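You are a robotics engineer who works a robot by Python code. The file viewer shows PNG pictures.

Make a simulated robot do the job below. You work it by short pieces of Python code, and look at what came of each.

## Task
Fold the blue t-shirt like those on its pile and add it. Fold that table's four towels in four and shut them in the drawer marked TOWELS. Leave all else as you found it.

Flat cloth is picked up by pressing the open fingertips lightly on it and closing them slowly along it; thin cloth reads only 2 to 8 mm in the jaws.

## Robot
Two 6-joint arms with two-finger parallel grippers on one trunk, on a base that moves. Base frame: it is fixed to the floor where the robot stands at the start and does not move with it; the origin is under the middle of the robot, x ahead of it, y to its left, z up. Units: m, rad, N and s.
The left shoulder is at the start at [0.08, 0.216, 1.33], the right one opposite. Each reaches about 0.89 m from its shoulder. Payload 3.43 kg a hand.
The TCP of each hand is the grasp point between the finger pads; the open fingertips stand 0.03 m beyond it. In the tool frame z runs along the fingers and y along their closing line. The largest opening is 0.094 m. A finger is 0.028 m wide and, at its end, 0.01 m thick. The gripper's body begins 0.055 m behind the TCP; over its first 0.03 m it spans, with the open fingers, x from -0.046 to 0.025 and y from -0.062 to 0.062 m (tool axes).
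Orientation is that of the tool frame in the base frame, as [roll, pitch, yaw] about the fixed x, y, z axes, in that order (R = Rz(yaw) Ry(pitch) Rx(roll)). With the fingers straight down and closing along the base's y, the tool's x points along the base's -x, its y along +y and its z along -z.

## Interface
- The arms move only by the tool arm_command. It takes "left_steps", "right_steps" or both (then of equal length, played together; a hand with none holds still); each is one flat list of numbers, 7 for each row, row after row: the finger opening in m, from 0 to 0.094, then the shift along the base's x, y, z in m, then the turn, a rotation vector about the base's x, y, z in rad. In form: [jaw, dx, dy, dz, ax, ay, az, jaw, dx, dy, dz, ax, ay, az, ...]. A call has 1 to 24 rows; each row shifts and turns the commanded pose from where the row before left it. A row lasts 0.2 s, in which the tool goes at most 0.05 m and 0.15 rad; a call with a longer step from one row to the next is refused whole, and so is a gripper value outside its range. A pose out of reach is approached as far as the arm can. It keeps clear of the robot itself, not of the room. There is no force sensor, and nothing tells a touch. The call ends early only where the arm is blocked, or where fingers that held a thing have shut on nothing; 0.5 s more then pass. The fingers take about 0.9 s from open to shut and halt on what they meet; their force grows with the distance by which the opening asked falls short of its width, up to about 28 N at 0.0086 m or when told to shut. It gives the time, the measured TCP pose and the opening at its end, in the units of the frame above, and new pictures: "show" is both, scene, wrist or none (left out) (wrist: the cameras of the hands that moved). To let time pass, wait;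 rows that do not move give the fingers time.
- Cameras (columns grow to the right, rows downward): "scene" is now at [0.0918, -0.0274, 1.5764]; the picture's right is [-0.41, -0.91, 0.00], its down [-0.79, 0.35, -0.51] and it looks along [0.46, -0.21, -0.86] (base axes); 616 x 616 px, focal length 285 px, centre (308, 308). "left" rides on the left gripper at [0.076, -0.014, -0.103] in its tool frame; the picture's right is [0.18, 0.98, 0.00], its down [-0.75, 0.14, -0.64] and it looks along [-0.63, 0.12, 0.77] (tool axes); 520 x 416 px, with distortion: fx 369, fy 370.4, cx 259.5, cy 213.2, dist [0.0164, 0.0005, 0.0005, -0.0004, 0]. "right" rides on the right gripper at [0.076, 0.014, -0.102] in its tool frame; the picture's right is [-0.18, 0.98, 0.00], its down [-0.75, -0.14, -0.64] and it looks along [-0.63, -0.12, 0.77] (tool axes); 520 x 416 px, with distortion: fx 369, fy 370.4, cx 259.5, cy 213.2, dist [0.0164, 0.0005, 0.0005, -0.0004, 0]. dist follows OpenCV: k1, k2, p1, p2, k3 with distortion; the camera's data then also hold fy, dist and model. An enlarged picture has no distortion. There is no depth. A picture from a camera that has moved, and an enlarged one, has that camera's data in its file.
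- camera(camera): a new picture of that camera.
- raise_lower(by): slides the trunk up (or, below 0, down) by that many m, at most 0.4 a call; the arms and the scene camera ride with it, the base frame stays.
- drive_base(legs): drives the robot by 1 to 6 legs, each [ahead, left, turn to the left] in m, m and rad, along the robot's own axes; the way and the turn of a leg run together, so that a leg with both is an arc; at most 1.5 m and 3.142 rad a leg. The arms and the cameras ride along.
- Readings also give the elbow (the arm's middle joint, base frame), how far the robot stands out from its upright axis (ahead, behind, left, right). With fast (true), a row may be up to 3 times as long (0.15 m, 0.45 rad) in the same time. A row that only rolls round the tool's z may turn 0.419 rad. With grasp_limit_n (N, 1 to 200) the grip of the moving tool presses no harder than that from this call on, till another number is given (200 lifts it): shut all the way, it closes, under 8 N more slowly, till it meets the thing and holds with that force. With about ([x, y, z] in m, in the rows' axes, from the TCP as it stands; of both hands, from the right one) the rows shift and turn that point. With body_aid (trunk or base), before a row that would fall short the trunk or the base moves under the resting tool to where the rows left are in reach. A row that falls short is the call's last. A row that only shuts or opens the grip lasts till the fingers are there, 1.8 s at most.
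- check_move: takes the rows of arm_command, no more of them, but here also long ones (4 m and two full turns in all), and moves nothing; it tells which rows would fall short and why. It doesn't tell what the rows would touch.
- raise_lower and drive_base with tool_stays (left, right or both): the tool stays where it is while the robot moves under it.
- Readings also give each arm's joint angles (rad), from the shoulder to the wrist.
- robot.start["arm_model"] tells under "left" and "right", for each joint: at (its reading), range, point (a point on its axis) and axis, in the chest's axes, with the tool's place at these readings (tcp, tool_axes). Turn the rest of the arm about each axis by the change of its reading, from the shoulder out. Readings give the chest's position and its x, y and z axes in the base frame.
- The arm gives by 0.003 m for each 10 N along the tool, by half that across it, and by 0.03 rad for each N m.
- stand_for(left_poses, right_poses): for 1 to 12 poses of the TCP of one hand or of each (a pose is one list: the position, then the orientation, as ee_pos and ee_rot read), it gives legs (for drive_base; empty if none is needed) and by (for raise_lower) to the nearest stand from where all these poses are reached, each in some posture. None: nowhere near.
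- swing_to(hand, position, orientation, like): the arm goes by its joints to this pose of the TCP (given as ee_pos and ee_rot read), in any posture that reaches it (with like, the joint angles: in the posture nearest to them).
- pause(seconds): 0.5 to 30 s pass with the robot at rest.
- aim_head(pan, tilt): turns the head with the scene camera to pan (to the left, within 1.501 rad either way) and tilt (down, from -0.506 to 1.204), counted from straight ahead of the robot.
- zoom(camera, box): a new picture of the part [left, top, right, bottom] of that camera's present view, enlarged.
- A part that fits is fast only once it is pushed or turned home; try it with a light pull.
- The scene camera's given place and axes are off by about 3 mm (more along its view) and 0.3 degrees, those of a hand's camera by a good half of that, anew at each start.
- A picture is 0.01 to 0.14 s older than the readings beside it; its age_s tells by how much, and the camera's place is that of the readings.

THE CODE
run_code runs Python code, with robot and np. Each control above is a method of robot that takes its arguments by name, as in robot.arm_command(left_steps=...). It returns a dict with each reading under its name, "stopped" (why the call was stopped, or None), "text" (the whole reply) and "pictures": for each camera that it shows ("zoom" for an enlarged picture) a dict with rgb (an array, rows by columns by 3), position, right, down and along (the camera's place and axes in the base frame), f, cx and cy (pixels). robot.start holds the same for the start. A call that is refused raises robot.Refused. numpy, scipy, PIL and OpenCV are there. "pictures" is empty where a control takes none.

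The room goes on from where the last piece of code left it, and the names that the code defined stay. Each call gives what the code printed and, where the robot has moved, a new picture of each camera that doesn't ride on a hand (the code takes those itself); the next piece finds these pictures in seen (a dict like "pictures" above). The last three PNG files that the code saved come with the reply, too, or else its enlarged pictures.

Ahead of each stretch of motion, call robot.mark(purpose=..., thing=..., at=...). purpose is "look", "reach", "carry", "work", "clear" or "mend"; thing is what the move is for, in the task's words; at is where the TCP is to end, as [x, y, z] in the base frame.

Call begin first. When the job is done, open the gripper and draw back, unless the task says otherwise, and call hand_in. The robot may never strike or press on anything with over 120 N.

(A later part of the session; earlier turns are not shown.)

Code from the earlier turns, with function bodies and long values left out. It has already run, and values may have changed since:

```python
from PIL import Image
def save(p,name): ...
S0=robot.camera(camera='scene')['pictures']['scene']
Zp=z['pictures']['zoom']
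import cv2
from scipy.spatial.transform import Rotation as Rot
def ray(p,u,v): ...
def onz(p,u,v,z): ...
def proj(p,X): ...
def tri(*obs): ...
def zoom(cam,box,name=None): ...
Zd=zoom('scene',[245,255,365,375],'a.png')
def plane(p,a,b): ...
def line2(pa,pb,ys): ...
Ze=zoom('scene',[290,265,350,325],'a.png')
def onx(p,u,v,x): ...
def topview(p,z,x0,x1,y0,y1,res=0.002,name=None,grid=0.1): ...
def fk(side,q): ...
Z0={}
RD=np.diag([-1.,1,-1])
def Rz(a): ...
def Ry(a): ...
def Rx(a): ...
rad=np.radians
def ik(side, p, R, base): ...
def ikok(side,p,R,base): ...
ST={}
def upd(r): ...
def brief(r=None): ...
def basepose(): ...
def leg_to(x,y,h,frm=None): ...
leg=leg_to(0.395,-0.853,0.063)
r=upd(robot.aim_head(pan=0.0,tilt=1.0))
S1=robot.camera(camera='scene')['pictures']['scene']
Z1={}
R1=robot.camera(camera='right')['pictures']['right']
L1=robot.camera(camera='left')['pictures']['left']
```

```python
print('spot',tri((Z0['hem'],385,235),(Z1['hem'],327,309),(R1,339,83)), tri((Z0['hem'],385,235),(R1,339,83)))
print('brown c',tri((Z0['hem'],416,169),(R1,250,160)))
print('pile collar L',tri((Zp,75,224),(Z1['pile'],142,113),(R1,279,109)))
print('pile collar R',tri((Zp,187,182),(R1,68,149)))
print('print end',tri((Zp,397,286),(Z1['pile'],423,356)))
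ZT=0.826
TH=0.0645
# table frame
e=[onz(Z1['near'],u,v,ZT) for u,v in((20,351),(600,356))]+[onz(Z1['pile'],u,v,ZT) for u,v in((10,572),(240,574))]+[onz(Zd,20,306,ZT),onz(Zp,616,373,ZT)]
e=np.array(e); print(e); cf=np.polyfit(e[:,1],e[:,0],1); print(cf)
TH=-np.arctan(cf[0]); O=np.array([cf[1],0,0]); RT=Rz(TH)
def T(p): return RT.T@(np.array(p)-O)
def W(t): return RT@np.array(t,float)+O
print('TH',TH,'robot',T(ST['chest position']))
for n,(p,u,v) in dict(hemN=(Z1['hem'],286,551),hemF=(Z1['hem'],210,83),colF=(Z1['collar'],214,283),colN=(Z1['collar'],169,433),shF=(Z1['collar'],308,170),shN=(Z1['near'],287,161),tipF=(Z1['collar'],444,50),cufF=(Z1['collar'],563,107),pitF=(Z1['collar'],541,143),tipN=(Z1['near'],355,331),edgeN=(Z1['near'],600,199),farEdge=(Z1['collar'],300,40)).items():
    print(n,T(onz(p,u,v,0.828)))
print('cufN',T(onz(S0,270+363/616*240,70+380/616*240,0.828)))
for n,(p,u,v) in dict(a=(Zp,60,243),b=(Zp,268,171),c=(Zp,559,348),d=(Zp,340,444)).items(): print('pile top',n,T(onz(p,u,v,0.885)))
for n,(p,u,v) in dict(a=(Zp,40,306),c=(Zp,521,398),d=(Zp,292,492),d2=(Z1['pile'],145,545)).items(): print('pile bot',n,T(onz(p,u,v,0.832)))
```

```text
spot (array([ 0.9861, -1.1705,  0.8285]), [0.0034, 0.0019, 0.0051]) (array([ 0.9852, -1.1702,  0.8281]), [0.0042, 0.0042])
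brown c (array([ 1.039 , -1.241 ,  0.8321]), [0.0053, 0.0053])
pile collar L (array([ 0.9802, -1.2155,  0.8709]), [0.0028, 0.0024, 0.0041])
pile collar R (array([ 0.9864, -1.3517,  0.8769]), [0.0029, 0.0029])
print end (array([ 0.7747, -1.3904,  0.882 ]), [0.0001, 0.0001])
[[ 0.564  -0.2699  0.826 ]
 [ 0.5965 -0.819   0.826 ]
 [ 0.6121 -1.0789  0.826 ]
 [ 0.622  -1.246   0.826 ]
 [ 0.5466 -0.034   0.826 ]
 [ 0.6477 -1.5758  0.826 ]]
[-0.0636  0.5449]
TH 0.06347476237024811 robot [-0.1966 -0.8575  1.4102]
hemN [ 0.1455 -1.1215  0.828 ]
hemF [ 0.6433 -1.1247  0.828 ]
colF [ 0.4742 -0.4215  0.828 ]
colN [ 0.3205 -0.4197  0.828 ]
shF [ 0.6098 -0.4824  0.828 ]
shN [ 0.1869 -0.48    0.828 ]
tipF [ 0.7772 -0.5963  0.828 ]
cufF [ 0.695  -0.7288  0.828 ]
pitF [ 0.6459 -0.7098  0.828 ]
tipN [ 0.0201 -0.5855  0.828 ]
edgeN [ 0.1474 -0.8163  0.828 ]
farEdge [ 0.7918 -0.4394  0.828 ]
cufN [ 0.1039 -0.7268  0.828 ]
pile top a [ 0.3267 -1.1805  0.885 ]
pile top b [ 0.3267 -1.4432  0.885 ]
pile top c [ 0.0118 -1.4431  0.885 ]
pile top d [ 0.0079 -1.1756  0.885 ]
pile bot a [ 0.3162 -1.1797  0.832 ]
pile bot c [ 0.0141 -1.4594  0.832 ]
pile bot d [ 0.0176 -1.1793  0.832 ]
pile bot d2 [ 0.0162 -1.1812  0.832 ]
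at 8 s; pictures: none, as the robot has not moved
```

```python
from scipy.interpolate import PchipInterpolator, CubicSpline
from scipy.spatial.transform import Slerp
SIDES=('left','right')
CMD={}
def meas(s): return np.array(ST[s+'_ee_pos'],float),Rot.from_euler('xyz',ST[s+'_ee_rot']).as_matrix()
def sync(sides=SIDES):
    for s in sides:
        p,R=meas(s); j=CMD[s][2] if s in CMD else 0.094
        CMD[s]=(p,R,j)
sync()
def ori(yaw=0,tu=0,tv=0):
    # yaw about z (deg); tu: fingers lean toward +u (deg); tv: fingers lean toward +v (deg); table axes
    return RT@Ry(-rad(tu))@Rx(rad(tv))@Rz(rad(yaw))@RD
def K(u,v,h,yaw=0,tu=0,tv=0,jaw=0.0):
    # key pose: fingertip middle at table coords (u,v), h above the table
    R=ori(yaw,tu,tv); return (W([u,v,ZT+h])-0.03*R[:,2],R,jaw)
def tip(s,cmd=False):
    p,R=CMD[s][:2] if cmd else meas(s); t=T(p+0.03*R[:,2]); t[2]-=ZT; return t
def path(s,keys,ns,ease=True,start=None):
    # keys: list of poses, ns: rows for each stretch
    ks=[start or CMD[s]]+list(keys); t=np.concatenate([[0],np.cumsum(ns)]).astype(float); N=int(t[-1])
    P=np.array([k[0]+0.03*k[1][:,2] for k in ks]); P=np.array([T(p) for p in P])
    tt=np.arange(1,N+1,dtype=float)
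    if len(ks)>2: f=PchipInterpolator(t,P)
    else: f=lambda x: P[0]+np.outer(x/N,P[1]-P[0])
    if ease and N>=4:
        w=np.ones(N); w[0]=w[-1]=0.55; tt=np.cumsum(w)/w.sum()*N; tt[-1]=N
    Pi=f(tt); Ri=Slerp(t,Rot.from_matrix([k[1] for k in ks]))(tt).as_matrix()
    J=np.interp(tt,t,[k[2] for k in ks])
    return [(W(p)-0.03*R[:,2],R,float(j)) for p,R,j in zip(Pi,Ri,J)]
def rows(s,poses,start=None):
    p0,R0,_=start or CMD[s]; out=[]
    for p,R,j in poses:
        out.append([min(max(j,0),0.094)]+list(p-p0)+list(Rot.from_matrix(R@R0.T).as_rotvec())); p0,R0=p,R
    return np.array(out)
def verify(left=None,right=None,base=None,verbose=False):
    ok=True
    for s,ps in(('left',left),('right',right)):
        if ps is None: continue
        rw=rows(s,ps); st=np.linalg.norm(rw[:,1:4],axis=1).max(); sr=np.linalg.norm(rw[:,4:],axis=1).max()
        res=[ikok(s,p,R,base or basepose()) for p,R,j in ps]
        bad=[(i,x) for i,x in enumerate(res) if not x.startswith('ok')]
        print(s,len(ps),'rows, max step %.3f turn %.3f'%(st,sr),'| last',res[-1])
        for b in (list(enumerate(res)) if verbose else bad): print('    ',b)
        if bad or st>0.05 or sr>0.15: ok=False
    return ok
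def go(left=None,right=None,show=None,quiet=False,**kw):
    n=max(len(x) for x in(left,right) if x is not None); r=None
    left=None if left is None else list(left)+[left[-1]]*(n-len(left))
    right=None if right is None else list(right)+[right[-1]]*(n-len(right))
    nch=int(np.ceil(n/24)); sz=int(np.ceil(n/nch))
    for i in range(0,n,sz):
        a={}
        for s,ps in(('left',left),('right',right)):
            if ps is not None: a[s+'_steps']=[float(x) for x in rows(s,ps[i:i+sz]).ravel()]
        if show and i+sz>=n: a['show']=show
        r=upd(robot.arm_command(**a,**kw))
        for s,ps in(('left',left),('right',right)):
            if ps is not None: CMD[s]=ps[min(i+sz,n)-1]
        if r['stopped']:
            print('STOPPED',r['stopped']); print(r['text']); sync(); break
    if not quiet: rep()
    return r
def rep():
    for s in SIDES:
        p,R=meas(s)
        print('t=%.1f'%ST['time'],s,'tip',tip(s),'err',RT.T@(p-CMD[s][0]),'rot err %.3f'%np.linalg.norm(Rot.from_matrix(R@CMD[s][1].T).as_rotvec()),'open',ST[s+'_opening'])
def pics(*cams,names='abc'):
    out=[]
    for c,n in zip(cams,names):
        p=robot.camera(camera=c)['pictures'][c]; save(p,n+'.png'); out.append(p)
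    return out
print(tip('left'),tip('right'))
pl=path('left',[K(0.058,-0.603,0.04,-90,jaw=0.045)],[12])
pr=path('right',[K(0.23,-1.15,0.11,55,jaw=0.06),K(0.178,-1.10,0.04,90,jaw=0.045)],[7,5])
verify(pl,pr)
a={s+'_steps':[float(x) for x in rows(s,ps).ravel()] for s,ps in(('left',pl),('right',pr))}
print(robot.check_move(**a)['text'])
```

```text
[ 0.1932 -0.8559  0.0531] [ 0.3321 -1.2487  0.1277]
left 12 rows, max step 0.026 turn 0.142 | last ok d=0.358 q=[ 0.21 -0.49  2.27  0.   -1.77 -1.79] elz=1.07
right 12 rows, max step 0.025 turn 0.148 | last ok d=0.428 q=[ 0.09 -0.15  2.01 -0.   -1.86  1.66] elz=1.05
     (0, "BAD['wrist'] d=0.519 q=[ 0.36  0.37  1.64 -0.   -2.01  0.45] elz=1.09")
     (1, "BAD['wrist'] d=0.499 q=[ 0.34  0.31  1.73 -0.   -2.04  0.57] elz=1.08")
     (2, "BAD['wrist'] d=0.481 q=[ 0.32  0.26  1.8  -0.   -2.06  0.7 ] elz=1.07")
     (3, "BAD['wrist'] d=0.465 q=[ 0.3   0.2   1.87 -0.   -2.07  0.82] elz=1.06")
     (4, "BAD['wrist'] d=0.451 q=[ 0.27  0.15  1.92 -0.   -2.08  0.94] elz=1.06")
     (5, "BAD['wrist'] d=0.438 q=[ 0.25  0.1   1.97 -0.   -2.08  1.07] elz=1.05")
     (6, "BAD['wrist'] d=0.427 q=[ 0.22  0.06  2.01  0.   -2.07  1.19] elz=1.05")
     (7, "BAD['wrist'] d=0.420 q=[ 0.19  0.01  2.04 -0.   -2.05  1.29] elz=1.05")
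     (8, "BAD['wrist'] d=0.417 q=[ 0.16 -0.04  2.05  0.   -2.01  1.4 ] elz=1.05")
right hand would fall short: row 2, 3, 4, 6 (row 2: joint 5 at its end (1 is at the shoulder); short by 0.023 m and 0.14 rad; another posture of the arm reaches the last pose; with body_aid the robot looks for a place from which the rows are in reach)
at 8 s; pictures: scene
```

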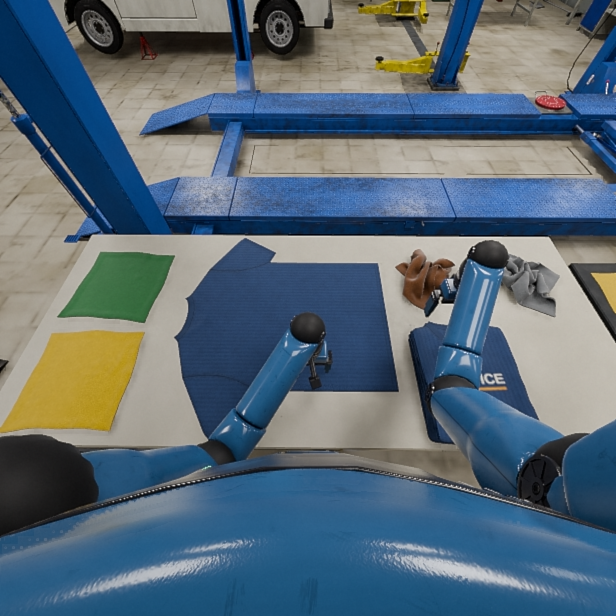

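```python
def chk(left=None,right=None,**kw):
    n=max(len(x) for x in(left,right) if x is not None); a={}
    idx=np.unique(np.round(np.linspace(0,n-1,min(n,24))).astype(int))
    for s,ps in(('left',left),('right',right)):
        if ps is not None:
            ps=list(ps)+[ps[-1]]*(n-len(ps))
            a[s+'_steps']=[float(x) for x in rows(s,[ps[i] for i in idx]).ravel()]
    t=robot.check_move(**a,**kw)['text']; print('check:',t); return t
pl=path('left',[K(0.058,-0.603,0.04,-90,jaw=0.045)],[13])
pr=path('right',[K(0.26,-1.14,0.10,45,tu=8,jaw=0.07),K(0.178,-1.10,0.04,90,jaw=0.045)],[7,6])
ok=verify(pl,pr); t=chk(pl,pr)
if ok and 'short' not in t:
    robot.mark(purpose='reach',thing='blue t-shirt (near sleeve and hem)',at=list(K(0.05,-0.603,0)[0]))
    go(pl,pr)
    L2,R2=pics('left','right')
```

```text
left 13 rows, max step 0.024 turn 0.130 | last ok d=0.358 q=[ 0.21 -0.49  2.27  0.   -1.77 -1.79] elz=1.07
right 13 rows, max step 0.023 turn 0.143 | last ok d=0.428 q=[ 0.09 -0.15  2.01  0.   -1.86  1.66] elz=1.05
check: every row is in reach
t=11.4 left tip [ 0.0571 -0.6032  0.0403] err [-0.0009 -0.0001  0.0003] rot err 0.003 open 0.0438
t=11.4 right tip [ 0.1775 -1.1003  0.0397] err [-0.0006 -0.0003 -0.0003] rot err 0.004 open 0.0442
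at 11 s; pictures: scene, a.png, b.png
```

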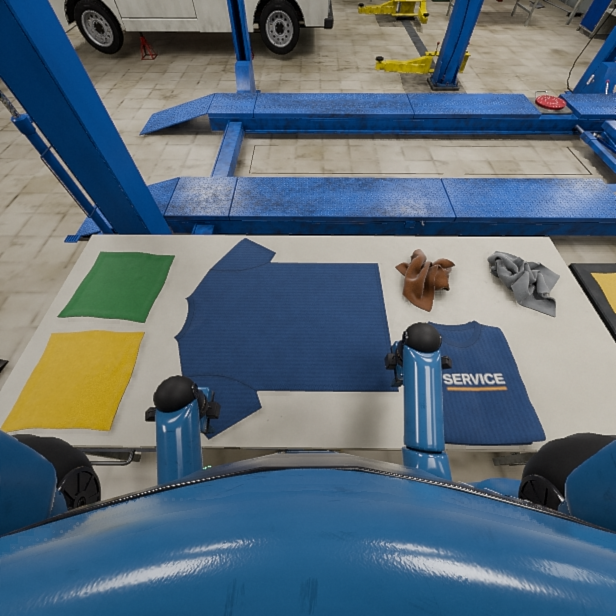

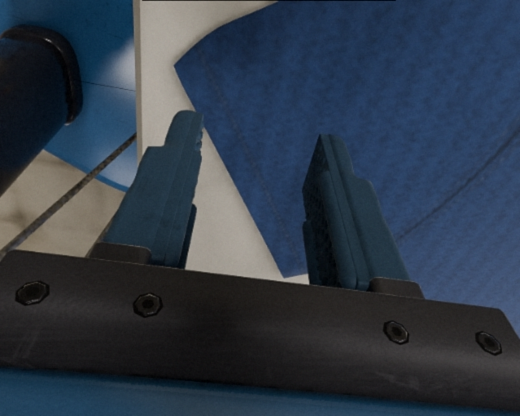

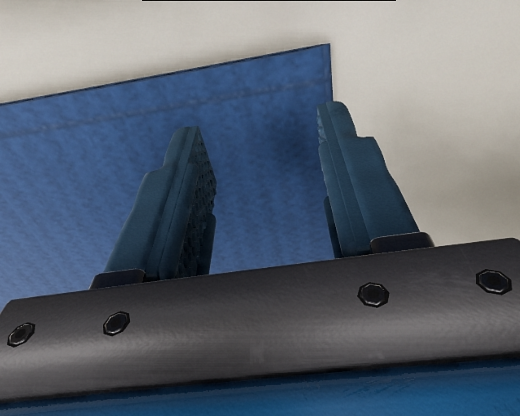

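```python
S2=robot.camera(camera='scene')['pictures']['scene']
Z2={}
Z2['sleeve']=zoom('scene',[180,360,280,460],'a.png')
Z2['pile']=zoom('scene',[400,300,560,460],'b.png')
Z2['crump']=zoom('scene',[385,210,575,360],'c.png')
def Th(p): t=T(p); t[2]-=ZT; return t
X,e=tri((Z0['hem'],531,435),(Z1['hem'],286,551),(R2,330,43)); print(Th(X),e)
for z in (0.824,0.828,0.832):
    print(z,'hem',Th(onz(R2,330,43,z)),'tip',Th(onz(L2,174,66,z)),'cuff',Th(onz(L2,284,277,z)),'edge',Th(onz(L2,143,60,z)))
```

```text
[ 0.1447 -1.1226  0.0018] [0.0029, 0.0013, 0.0042]
0.824 hem [ 0.1407 -1.1237 -0.002 ] tip [ 0.0149 -0.5909 -0.002 ] cuff [ 0.0983 -0.727  -0.002 ] edge [ 0.0009 -0.5908 -0.002 ]
0.828 hem [ 0.1412 -1.1249  0.002 ] tip [ 0.0156 -0.5894  0.002 ] cuff [ 0.097  -0.7224  0.002 ] edge [ 0.0019 -0.5893  0.002 ]
0.832 hem [ 0.1417 -1.1261  0.006 ] tip [ 0.0162 -0.5879  0.006 ] cuff [ 0.0958 -0.7178  0.006 ] edge [ 0.0029 -0.5878  0.006 ]
at 11 s; pictures: a.png, b.png, c.png
```

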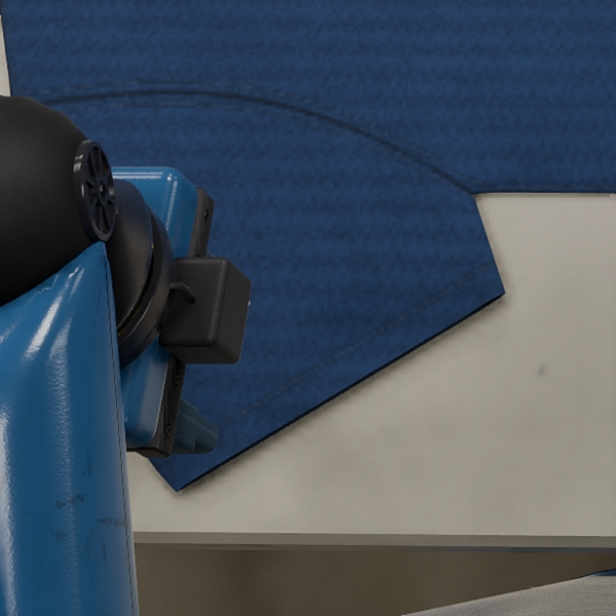

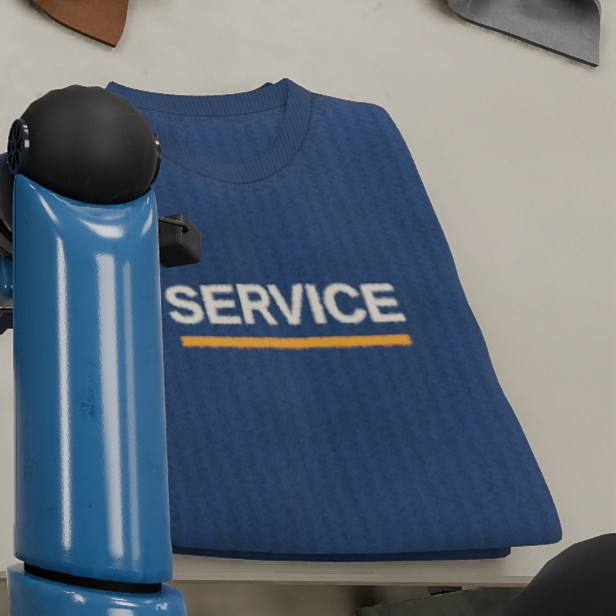

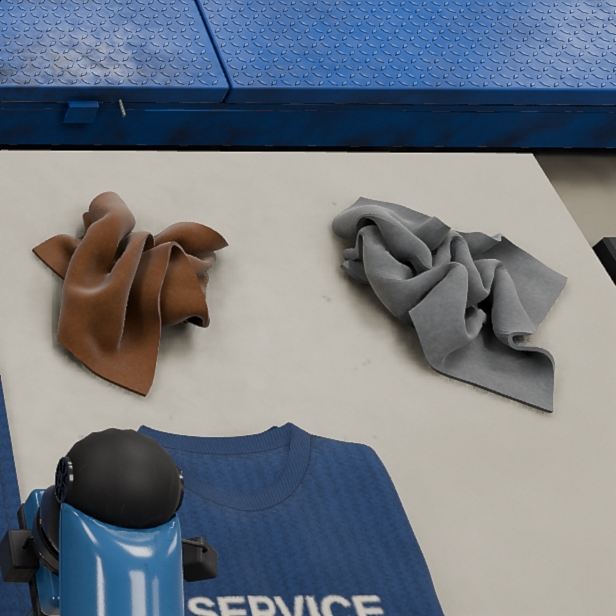

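```python
pl=path('left',[K(0.056,-0.603,0.005,-90,jaw=0.045)],[4])
pr=path('right',[K(0.174,-1.103,0.005,90,jaw=0.045)],[4])
go(pl,pr)
L3,R3=pics('left','right')
print(Th(tri((Z2['sleeve'],178,490),(L2,174,66))[0]),Th(tri((Z2['sleeve'],504,293),(L2,284,277))[0]))
def match_h(pa,pb,box,hs):
    # plane sweep between two views on a table patch
    out=[]
    for h in hs:
        us=np.arange(box[0],box[1],0.0005); vs=np.arange(box[2],box[3],0.0005); U,V=np.meshgrid(us,vs,indexing='ij')
        P=(np.stack([U,V,np.full_like(U,ZT+h)],-1).reshape(-1,3)@RT.T)+O
        ims=[]
        for p in(pa,pb):
            uv=proj(p,P).reshape(U.shape+(2,)).astype(np.float32); g=cv2.remap(p['rgb'].astype(np.float32).mean(2),uv[...,0],uv[...,1],cv2.INTER_LINEAR); g=cv2.GaussianBlur(g,(0,0),1)-cv2.GaussianBlur(g,(0,0),8); ims.append(g/np.linalg.norm(g))
        out.append(float((ims[0]*ims[1]).sum()))
    return np.round(np.c_[hs,out],3)
```

```text
t=12.7 left tip [ 0.0555 -0.6032  0.0048] err [-0.0005 -0.0001 -0.0002] rot err 0.003 open 0.0438
t=12.7 right tip [ 0.1741 -1.1031  0.0048] err [ 0.     -0.0001 -0.0002] rot err 0.004 open 0.0442
[ 0.0161 -0.5906 -0.0002] [ 0.0992 -0.7254 -0.0003]
at 13 s; pictures: scene, a.png, b.png
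```

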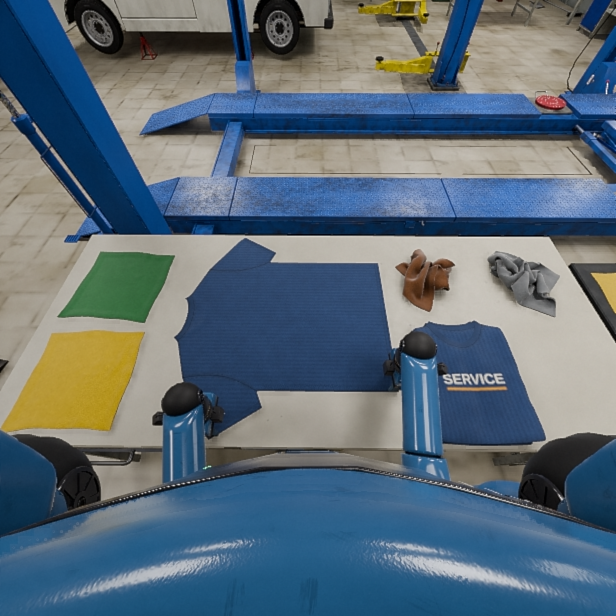

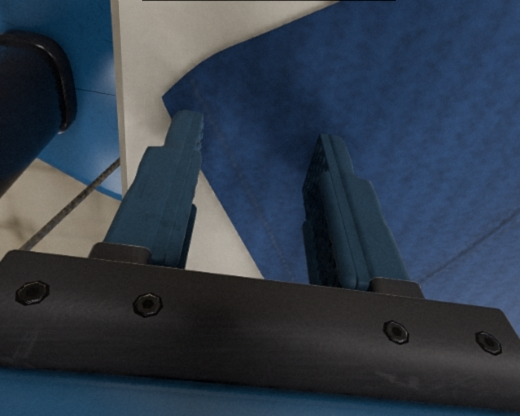

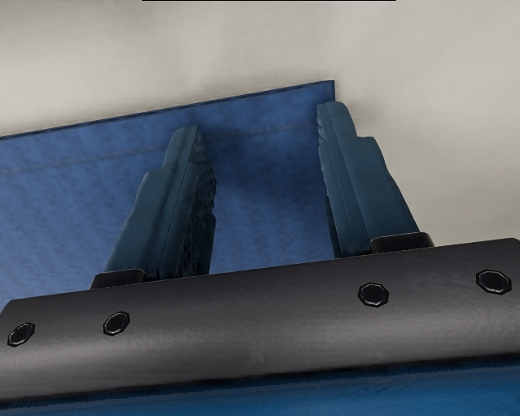

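```python
print(Th(tri((Z1['hem'],286,551),(R3,333,81),(R2,330,43))[0]),Th(tri((Z2['sleeve'],178,490),(L3,162,97))[0]))
pl=path('left',[K(0.056,-0.603,-0.004,-90,jaw=0.045)],[2])
pr=path('right',[K(0.174,-1.103,-0.004,90,jaw=0.045)],[2])
go(pl,pr)
L4,R4=pics('left','right')
print(L4['position']-L3['position'],R4['position']-R3['position'])
```

```text
[ 0.1428 -1.1236  0.001 ] [ 0.0161 -0.5903 -0.0009]
t=13.5 left tip [ 0.0552 -0.6033 -0.0031] err [-0.0008 -0.0002  0.0009] rot err 0.003 open 0.0438
t=13.5 right tip [ 0.1736 -1.1032 -0.0033] err [-0.0005 -0.0002  0.0007] rot err 0.005 open 0.0442
[-0.0001  0.0001 -0.0077] [-0.0007 -0.0003 -0.0081]
at 14 s; pictures: scene, a.png, b.png
```

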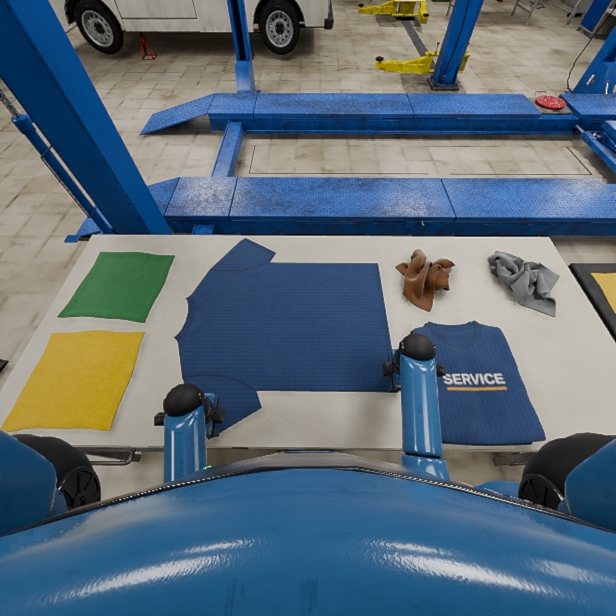

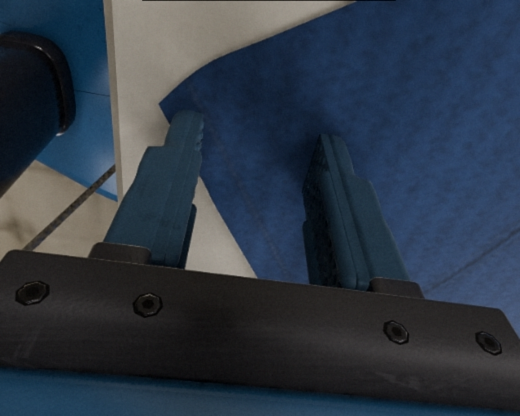

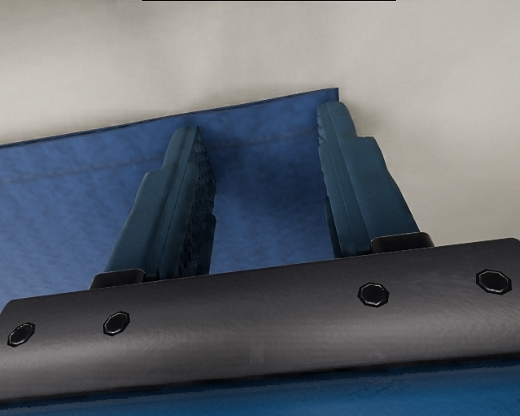

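```python
def pinch(s,shift=(0,0),dz=-0.0005,n=5,j1=0.014):
    p,R,j=CMD[s]; d=RT@np.array([shift[0],shift[1],0]); out=[]
    js=list(np.linspace(j,j1,n+1)[1:])+[0,0,0]
    for i,jj in enumerate(js):
        f=min(1,(i+0.3)/(n+1.0))
        out.append((p+d*f+[0,0,dz],R,float(jj)))
    return out
robot.mark(purpose='work',thing='blue t-shirt (fold near side)',at=list(K(0.44,-0.603,0.015)[0]))
go(pinch('left',(0.015,0)),pinch('right',(0.015,0)))
L5,R5=pics('left','right')
```

```text
t=15.9 left tip [ 0.0702 -0.6031 -0.0031] err [-0.0009  0.      0.0014] rot err 0.003 open 0.0051
t=15.9 right tip [ 0.1879 -1.1028 -0.0034] err [-0.0011  0.0003  0.0011] rot err 0.003 open 0.0054
at 16 s; pictures: scene, a.png, b.png
```

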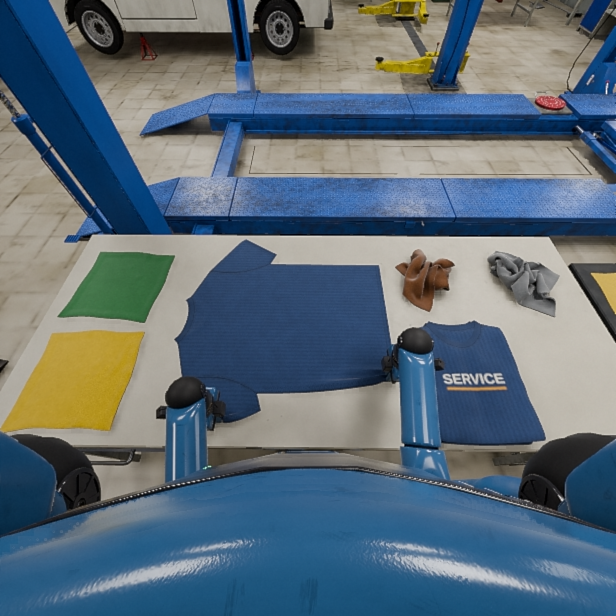

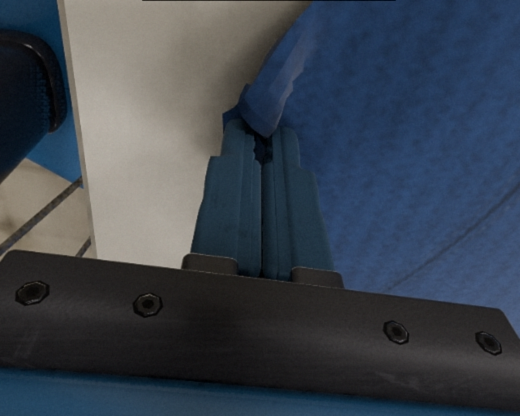

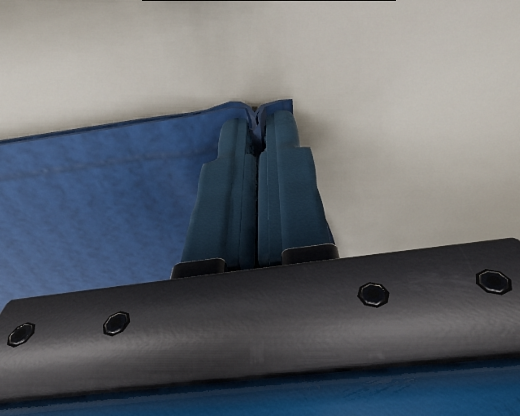

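```python
def drive(legs,**kw):
    r=upd(robot.drive_base(legs=legs,**kw)); sync()
    b=basepose(); print('t',ST['time'],'stopped',r['stopped'],'base(table)',T([b[0],b[1],b[3]]),'head %.3f'%(b[2]-TH))
    return r
def trunk(by,**kw):
    r=upd(robot.raise_lower(by=by,**kw)); sync(); print('t',ST['time'],'stopped',r['stopped'],'chest z',ST['chest position'][2]); return r
def tv(p,u0,u1,v0,v1,h=0.0,res=0.001,name=None,grid=0.05):
    us=np.arange(u1,u0,-res); vs=np.arange(v1,v0,-res); U,V=np.meshgrid(us,vs,indexing='ij')
    P=(np.stack([U,V,np.full_like(U,ZT+h)],-1).reshape(-1,3)@RT.T)+O
    uv=proj(p,P).reshape(U.shape+(2,)).astype(np.float32)
    im=np.ascontiguousarray(cv2.remap(p['rgb'],uv[...,0],uv[...,1],cv2.INTER_CUBIC))
    if grid:
        ov=im.copy(); lab=[]
        for x in np.arange(np.ceil(u0/grid)*grid,u1,grid):
            r=int(round((u1-x)/res)); cv2.line(ov,(0,r),(im.shape[1],r),(255,0,0),1); lab.append(('%.2f'%x,(2,r-2)))
        for y in np.arange(np.ceil(v0/grid)*grid,v1,grid):
            c=int(round((v1-y)/res)); cv2.line(ov,(c,0),(c,im.shape[0]),(255,0,0),1); lab.append(('%.2f'%y,(c+1,12)))
        im=cv2.addWeighted(im,0.8,ov,0.2,0)
        for t,o in lab: cv2.putText(im,t,o,0,0.35,(200,0,0),1,cv2.LINE_AA)
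    if name: Image.fromarray(im).save(name)
    return im
def look(u0,u1,v0,v1,h=0.0,res=0.001,name='a.png',raw=None):
    s=robot.camera(camera='scene')['pictures']['scene']
    c=proj(s,np.array([W([u,v,ZT+h]) for u in(u0,u1) for v in(v0,v1)]))
    lo=np.clip(c.min(0)-3,0,616); hi=np.clip(c.max(0)+3,0,616); m=(lo+hi)/2; r=min((hi-lo).max()/2,308); m=np.clip(m,r,616-r)
    z=zoom('scene',[m[0]-r,m[1]-r,m[0]+r,m[1]+r],raw)
    tv(z,u0,u1,v0,v1,h,res,name); return z
robot.mark(purpose='work',thing='blue t-shirt (draw it into reach)',at=list(K(-0.13,-0.603,0.012)[0]))
go(path('left',[K(0.064,-0.603,0.012,-90)],[2]),path('right',[K(0.182,-1.103,0.012,90)],[2]))
drive([[-0.08,0,0]])
z=look(-0.1,0.8,-1.25,-0.3,raw='b.png')
```

```text
t=16.6 left tip [ 0.0626 -0.6033  0.0118] err [-0.0015 -0.0002 -0.0002] rot err 0.003 open 0.0051
t=16.6 right tip [ 0.1814 -1.1027  0.0124] err [-0.0007  0.0004  0.0004] rot err 0.005 open 0.0054
t 18.6 stopped None base(table) [-0.281  -0.8576  1.4102] head 0.002
at 19 s; pictures: scene, b.png, a.png
```

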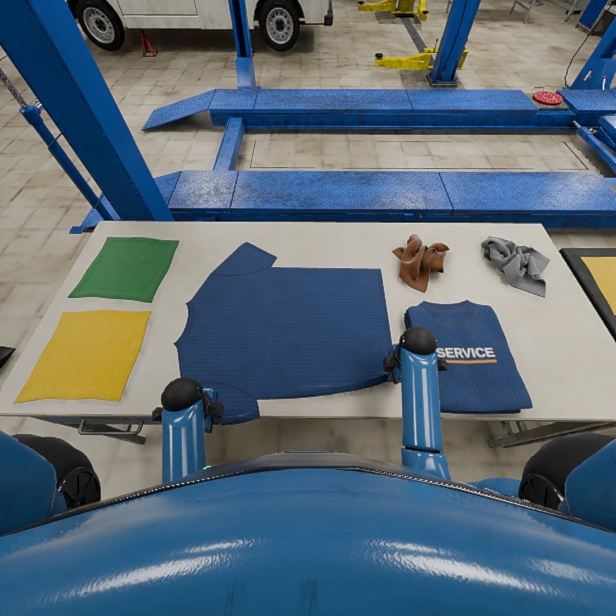

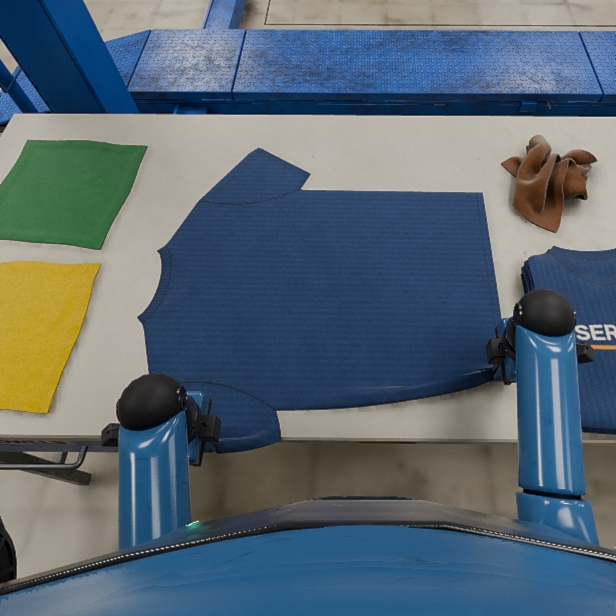

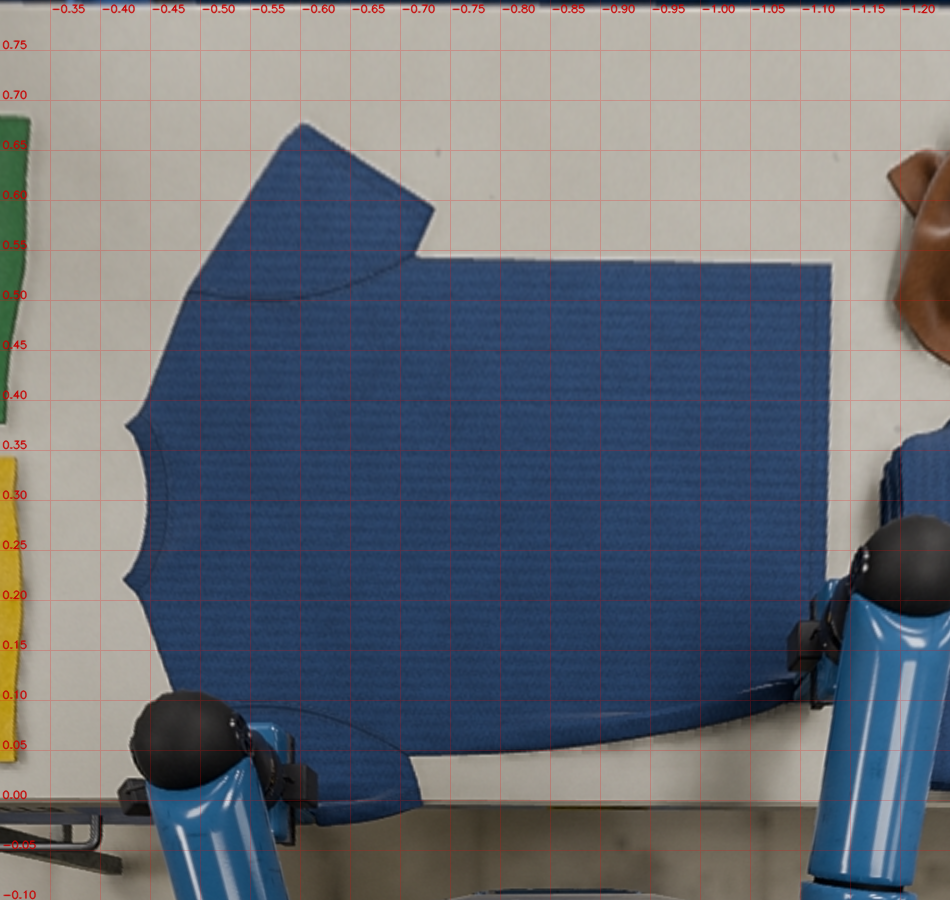

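```python
drive([[-0.10,0,0]])
z=look(-0.15,0.7,-1.25,-0.3,raw='b.png')
rep()
L5,R5=pics('left','right',names='cd')
Image.fromarray(np.hstack([L5['rgb'],R5['rgb']])).save('c.png')
import os; os.remove('d.png')
```

```text
t 20.5 stopped None base(table) [-0.3792 -0.8579  1.4102] head 0.002
t=20.5 left tip [-0.1184 -0.6037  0.0121] err [0. 0. 0.] rot err 0.000 open 0.0051
t=20.5 right tip [-0.0001 -1.1032  0.0125] err [0. 0. 0.] rot err 0.000 open 0.0054
at 21 s; pictures: scene, b.png, a.png, c.png
```

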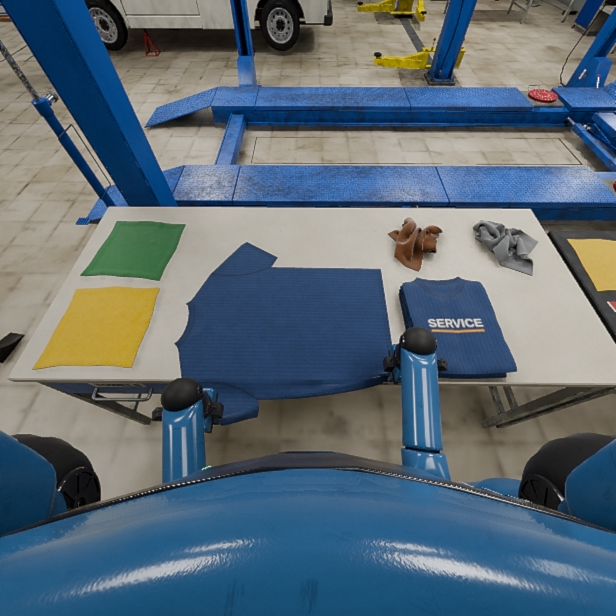

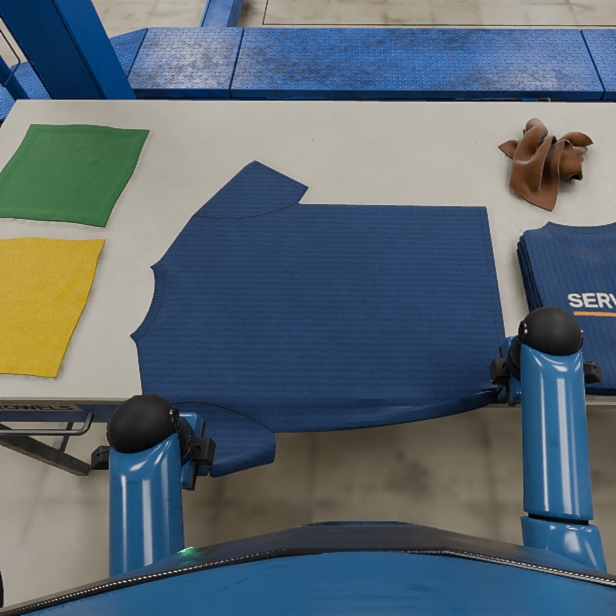

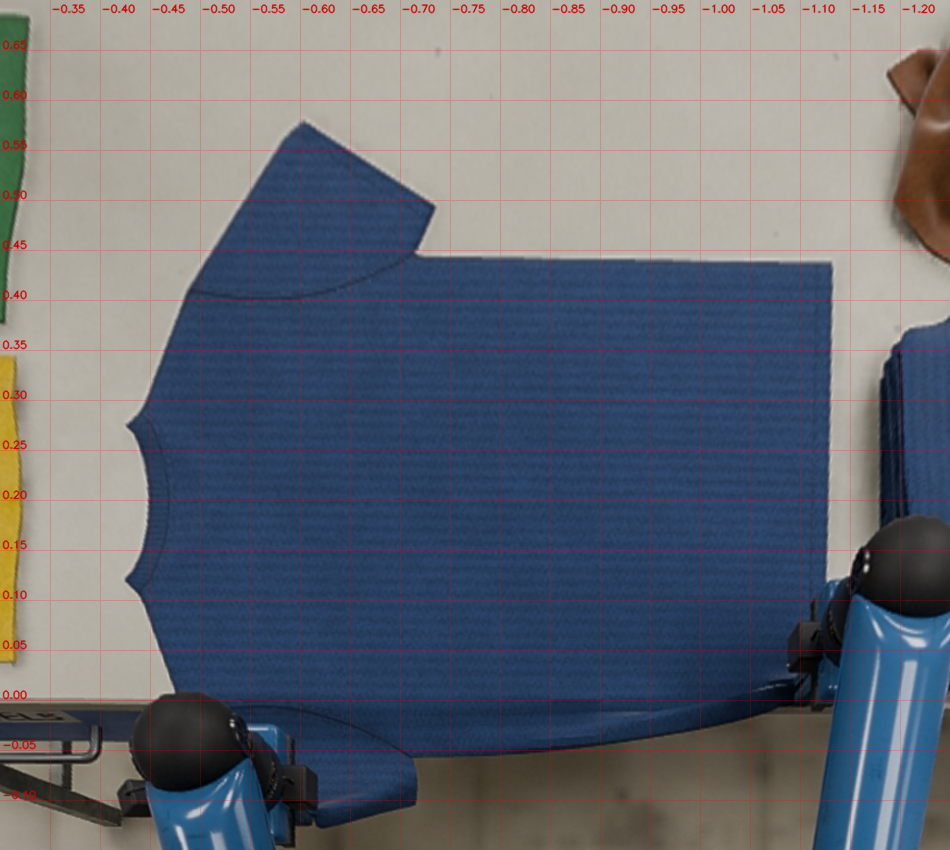

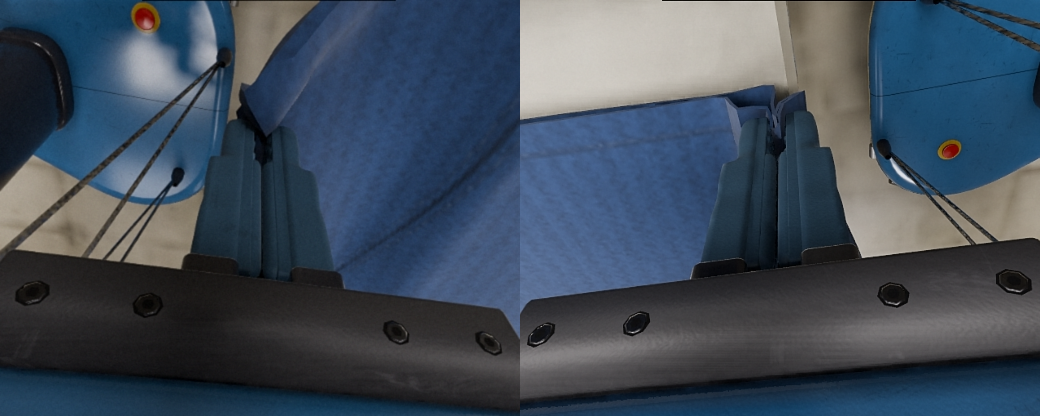

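```python
def arc(s,uf,uend,v,hpk,h1,yaw,tilts,n,v1=None,yaw1=None):
    t0=tip(s,cmd=True); out=[]; v1=v if v1 is None else v1; yaw1=yaw if yaw1 is None else yaw1
    w=np.ones(n); w[0]=w[-1]=0.6; f=np.cumsum(w)/w.sum()
    tl=PchipInterpolator(np.linspace(0,1,len(tilts)),tilts)
    for x in f:
        th=np.pi*x; c=(1-np.cos(th))/2; c=0.75*c+0.25*x
        out.append(K(t0[0]+(uend-t0[0])*c,v+(v1-v)*c,t0[2]+(h1-t0[2])*x+(hpk-(t0[2]+h1)/2)*np.sin(th),yaw+(yaw1-yaw)*x,tu=float(tl(x))))
    return out
pl=arc('left',0.0605,0.232,-0.603,0.145,0.018,-90,[0,20,20,5,-10],18)
pr=arc('right',0.0535,0.100,-1.103,0.05,0.016,90,[0,10,5,-3,-5],18)
ok=verify(pl,pr); t=chk(pl,pr)
if ok and 'short' not in t:
    robot.mark(purpose='work',thing='blue t-shirt (fold near side)',at=list(pl[-1][0]))
    go(pl,pr)
    z=look(-0.1,0.7,-1.25,-0.3,raw='b.png')
    def wr(name='c.png'):
        a=[robot.camera(camera=c)['pictures'][c] for c in SIDES]
        Image.fromarray(np.hstack([x['rgb'] for x in a])).save(name); return a
    L5,R5=wr()
```

```text
left 18 rows, max step 0.030 turn 0.113 | last ok d=0.665 q=[ 0.07  0.72  0.69 -0.01 -1.59 -1.64] elz=1.16
right 18 rows, max step 0.009 turn 0.059 | last ok d=0.537 q=[ 0.07  0.18  1.56  0.01 -1.82  1.64] elz=1.06
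check: every row is in reach
t=25.2 left tip [ 0.2336 -0.6033  0.0175] err [ 0.0016 -0.0003 -0.0004] rot err 0.004 open 0.0048
t=25.2 right tip [ 0.1016 -1.1027  0.016 ] err [0.0014 0.0004 0.    ] rot err 0.007 open 0.0054
at 26 s; pictures: scene, b.png, a.png, c.png
```

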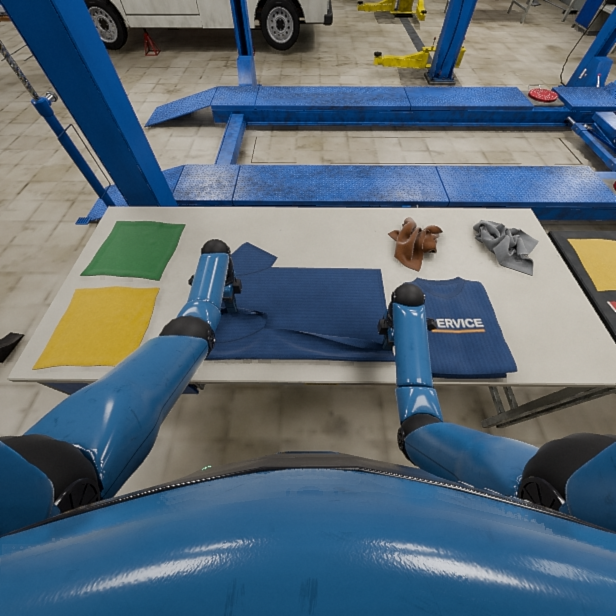

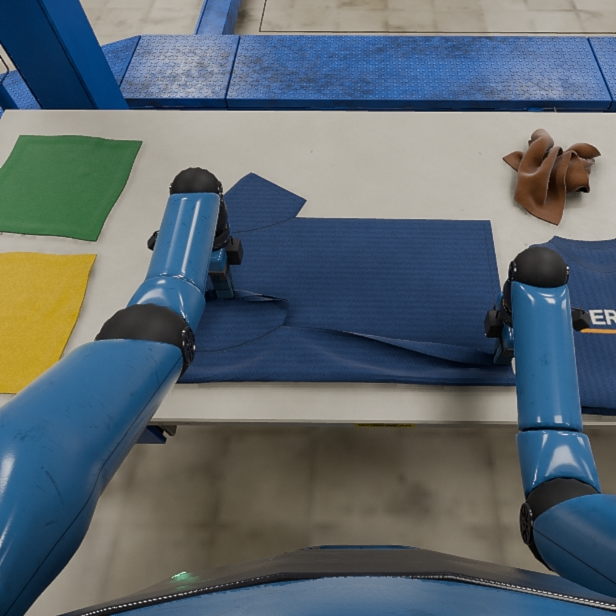

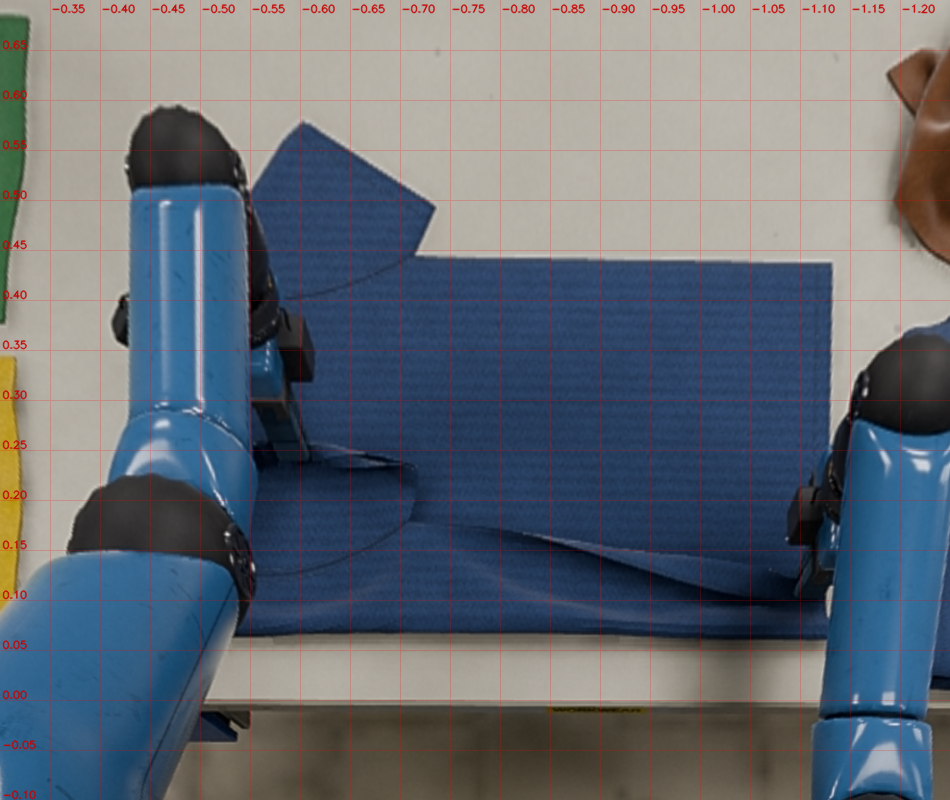

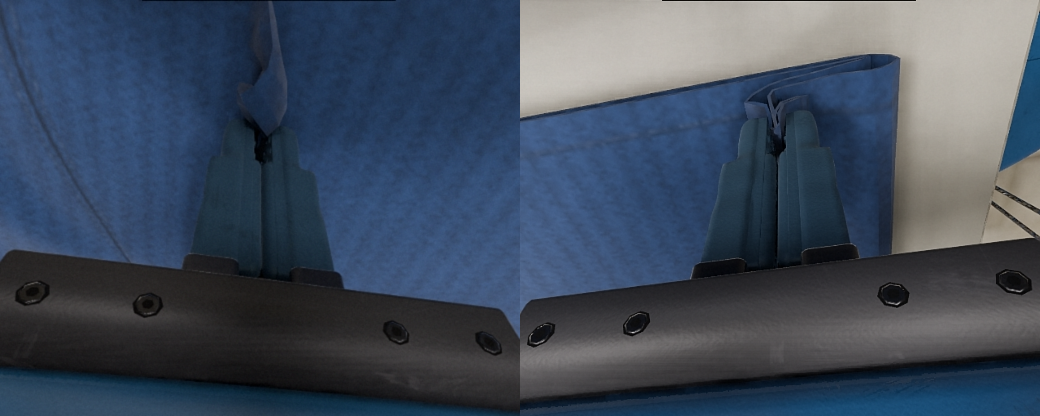

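```python
pl=path('left',[K(0.238,-0.603,0.014,-90,tu=-8,jaw=0.03),K(0.25,-0.603,0.012,-90,tu=-4,jaw=0.04),K(0.30,-0.603,0.014,-90,tu=6,jaw=0.045),K(0.33,-0.603,0.06,-90,tu=12,jaw=0.045)],[2,2,4,3])
pr=path('right',[K(0.106,-1.103,0.014,90,tu=-8,jaw=0.03),K(0.118,-1.103,0.012,90,tu=-8,jaw=0.04),K(0.175,-1.103,0.014,90,tu=-5,jaw=0.045),K(0.23,-1.103,0.06,90,tu=0,jaw=0.045)],[2,2,4,3])
ok=verify(pl,pr); t=chk(pl,pr)
if ok and 'short' not in t:
    robot.mark(purpose='clear',thing='blue t-shirt',at=list(pl[-1][0]))
    go(pl,pr)
    z=look(-0.1,0.7,-1.25,-0.3,raw='b.png')
    L5,R5=wr()
```

```text
left 11 rows, max step 0.023 turn 0.048 | last ok d=0.651 q=[ 0.07  0.71  0.84  0.01 -1.34 -1.64] elz=1.16
right 11 rows, max step 0.029 turn 0.032 | last ok d=0.602 q=[ 0.06  0.51  1.21 -0.   -1.72  1.63] elz=1.11
check: every row is in reach
t=29.3 left tip [ 0.3312 -0.6028  0.0599] err [ 0.0013  0.0002 -0.    ] rot err 0.005 open 0.0458
t=29.3 right tip [ 0.2314 -1.1031  0.0603] err [ 0.0016 -0.      0.0003] rot err 0.007 open 0.0454
at 29 s; pictures: scene, b.png, a.png, c.png
```

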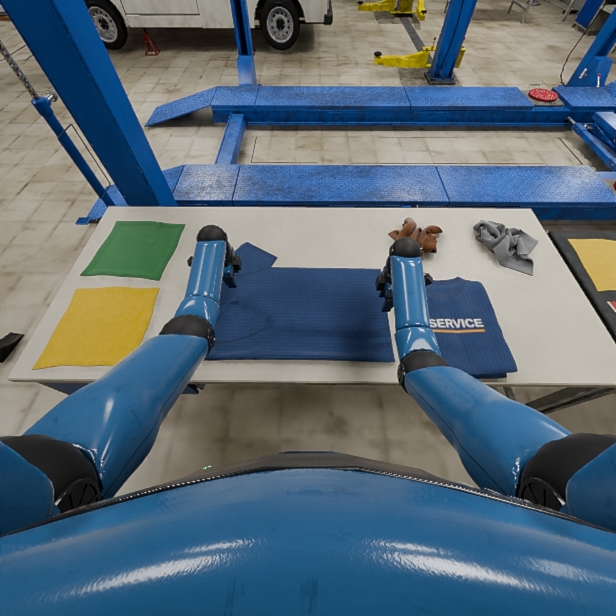

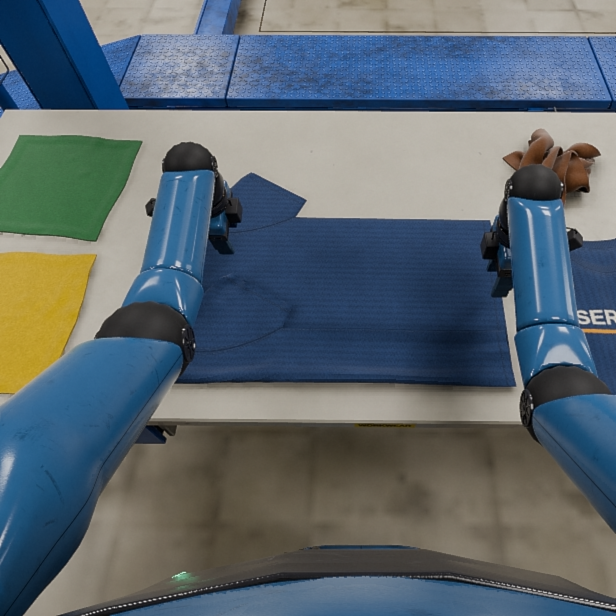

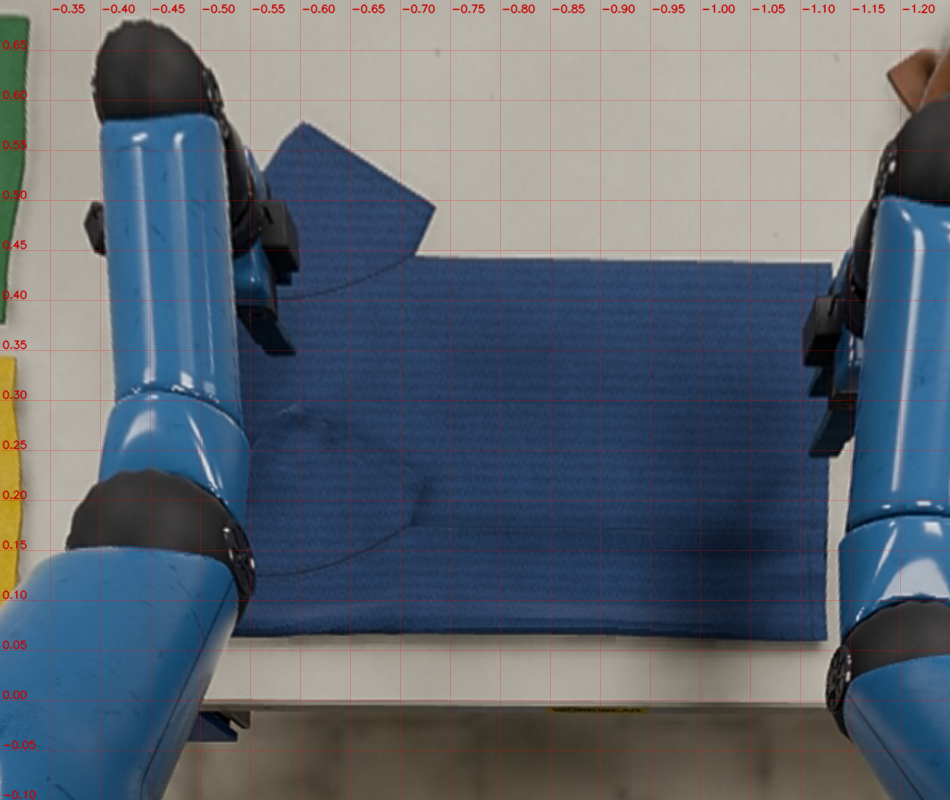

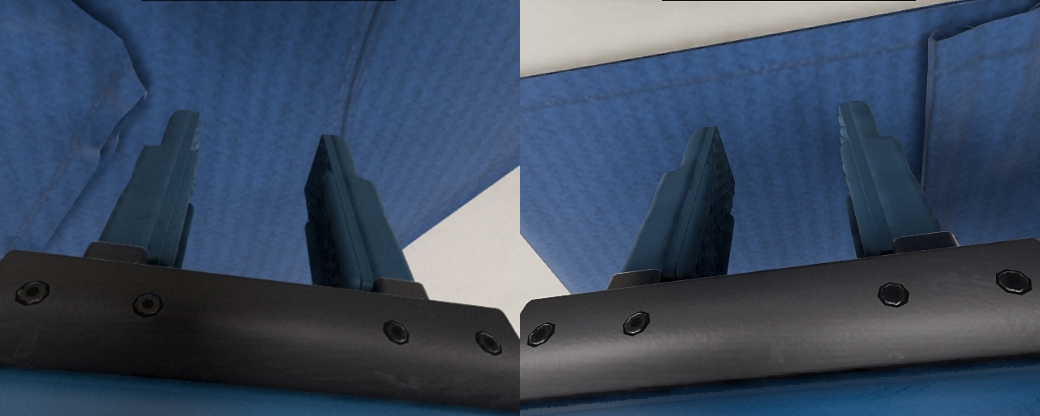

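```python
def tb(u,v,hd,cz): p=W([u,v,0]); return (p[0],p[1],TH+rad(hd),cz)
b=tb(-0.162,-0.858,0,1.32)
for s,k in(('left',K(0.548,-0.603,0.06,-90,tu=12)),('right',K(0.448,-1.103,0.06,90)),('left',K(0.538,-0.603,-0.004,-90)),('right',K(0.41,-1.107,-0.004,90))):
    print(ikok(s,k[0],k[1],b))
robot.mark(purpose='reach',thing='blue t-shirt (far sleeve and hem)',at=list(K(0.538,-0.603,0)[0]))
drive([[0.215,0,0]])
rep()
```

```text
ok d=0.617 q=[ 0.07  0.72  1.11  0.01 -1.62 -1.64] elz=1.07
ok d=0.567 q=[ 0.06  0.56  1.41  0.   -1.97  1.63] elz=1.03
ok d=0.675 q=[ 0.06  0.92  0.54  0.   -1.46 -1.63] elz=1.13
ok d=0.559 q=[ 0.07  0.41  1.45  0.   -1.86  1.64] elz=1.00
t 32.0 stopped None base(table) [-0.1526 -0.8571  1.4102] head 0.005
t=32.0 left tip [ 0.5533 -0.5999  0.0589] err [0. 0. 0.] rot err 0.000 open 0.0458
t=32.0 right tip [ 0.4548 -1.1004  0.0593] err [0. 0. 0.] rot err 0.000 open 0.0454
at 32 s; pictures: scene
```

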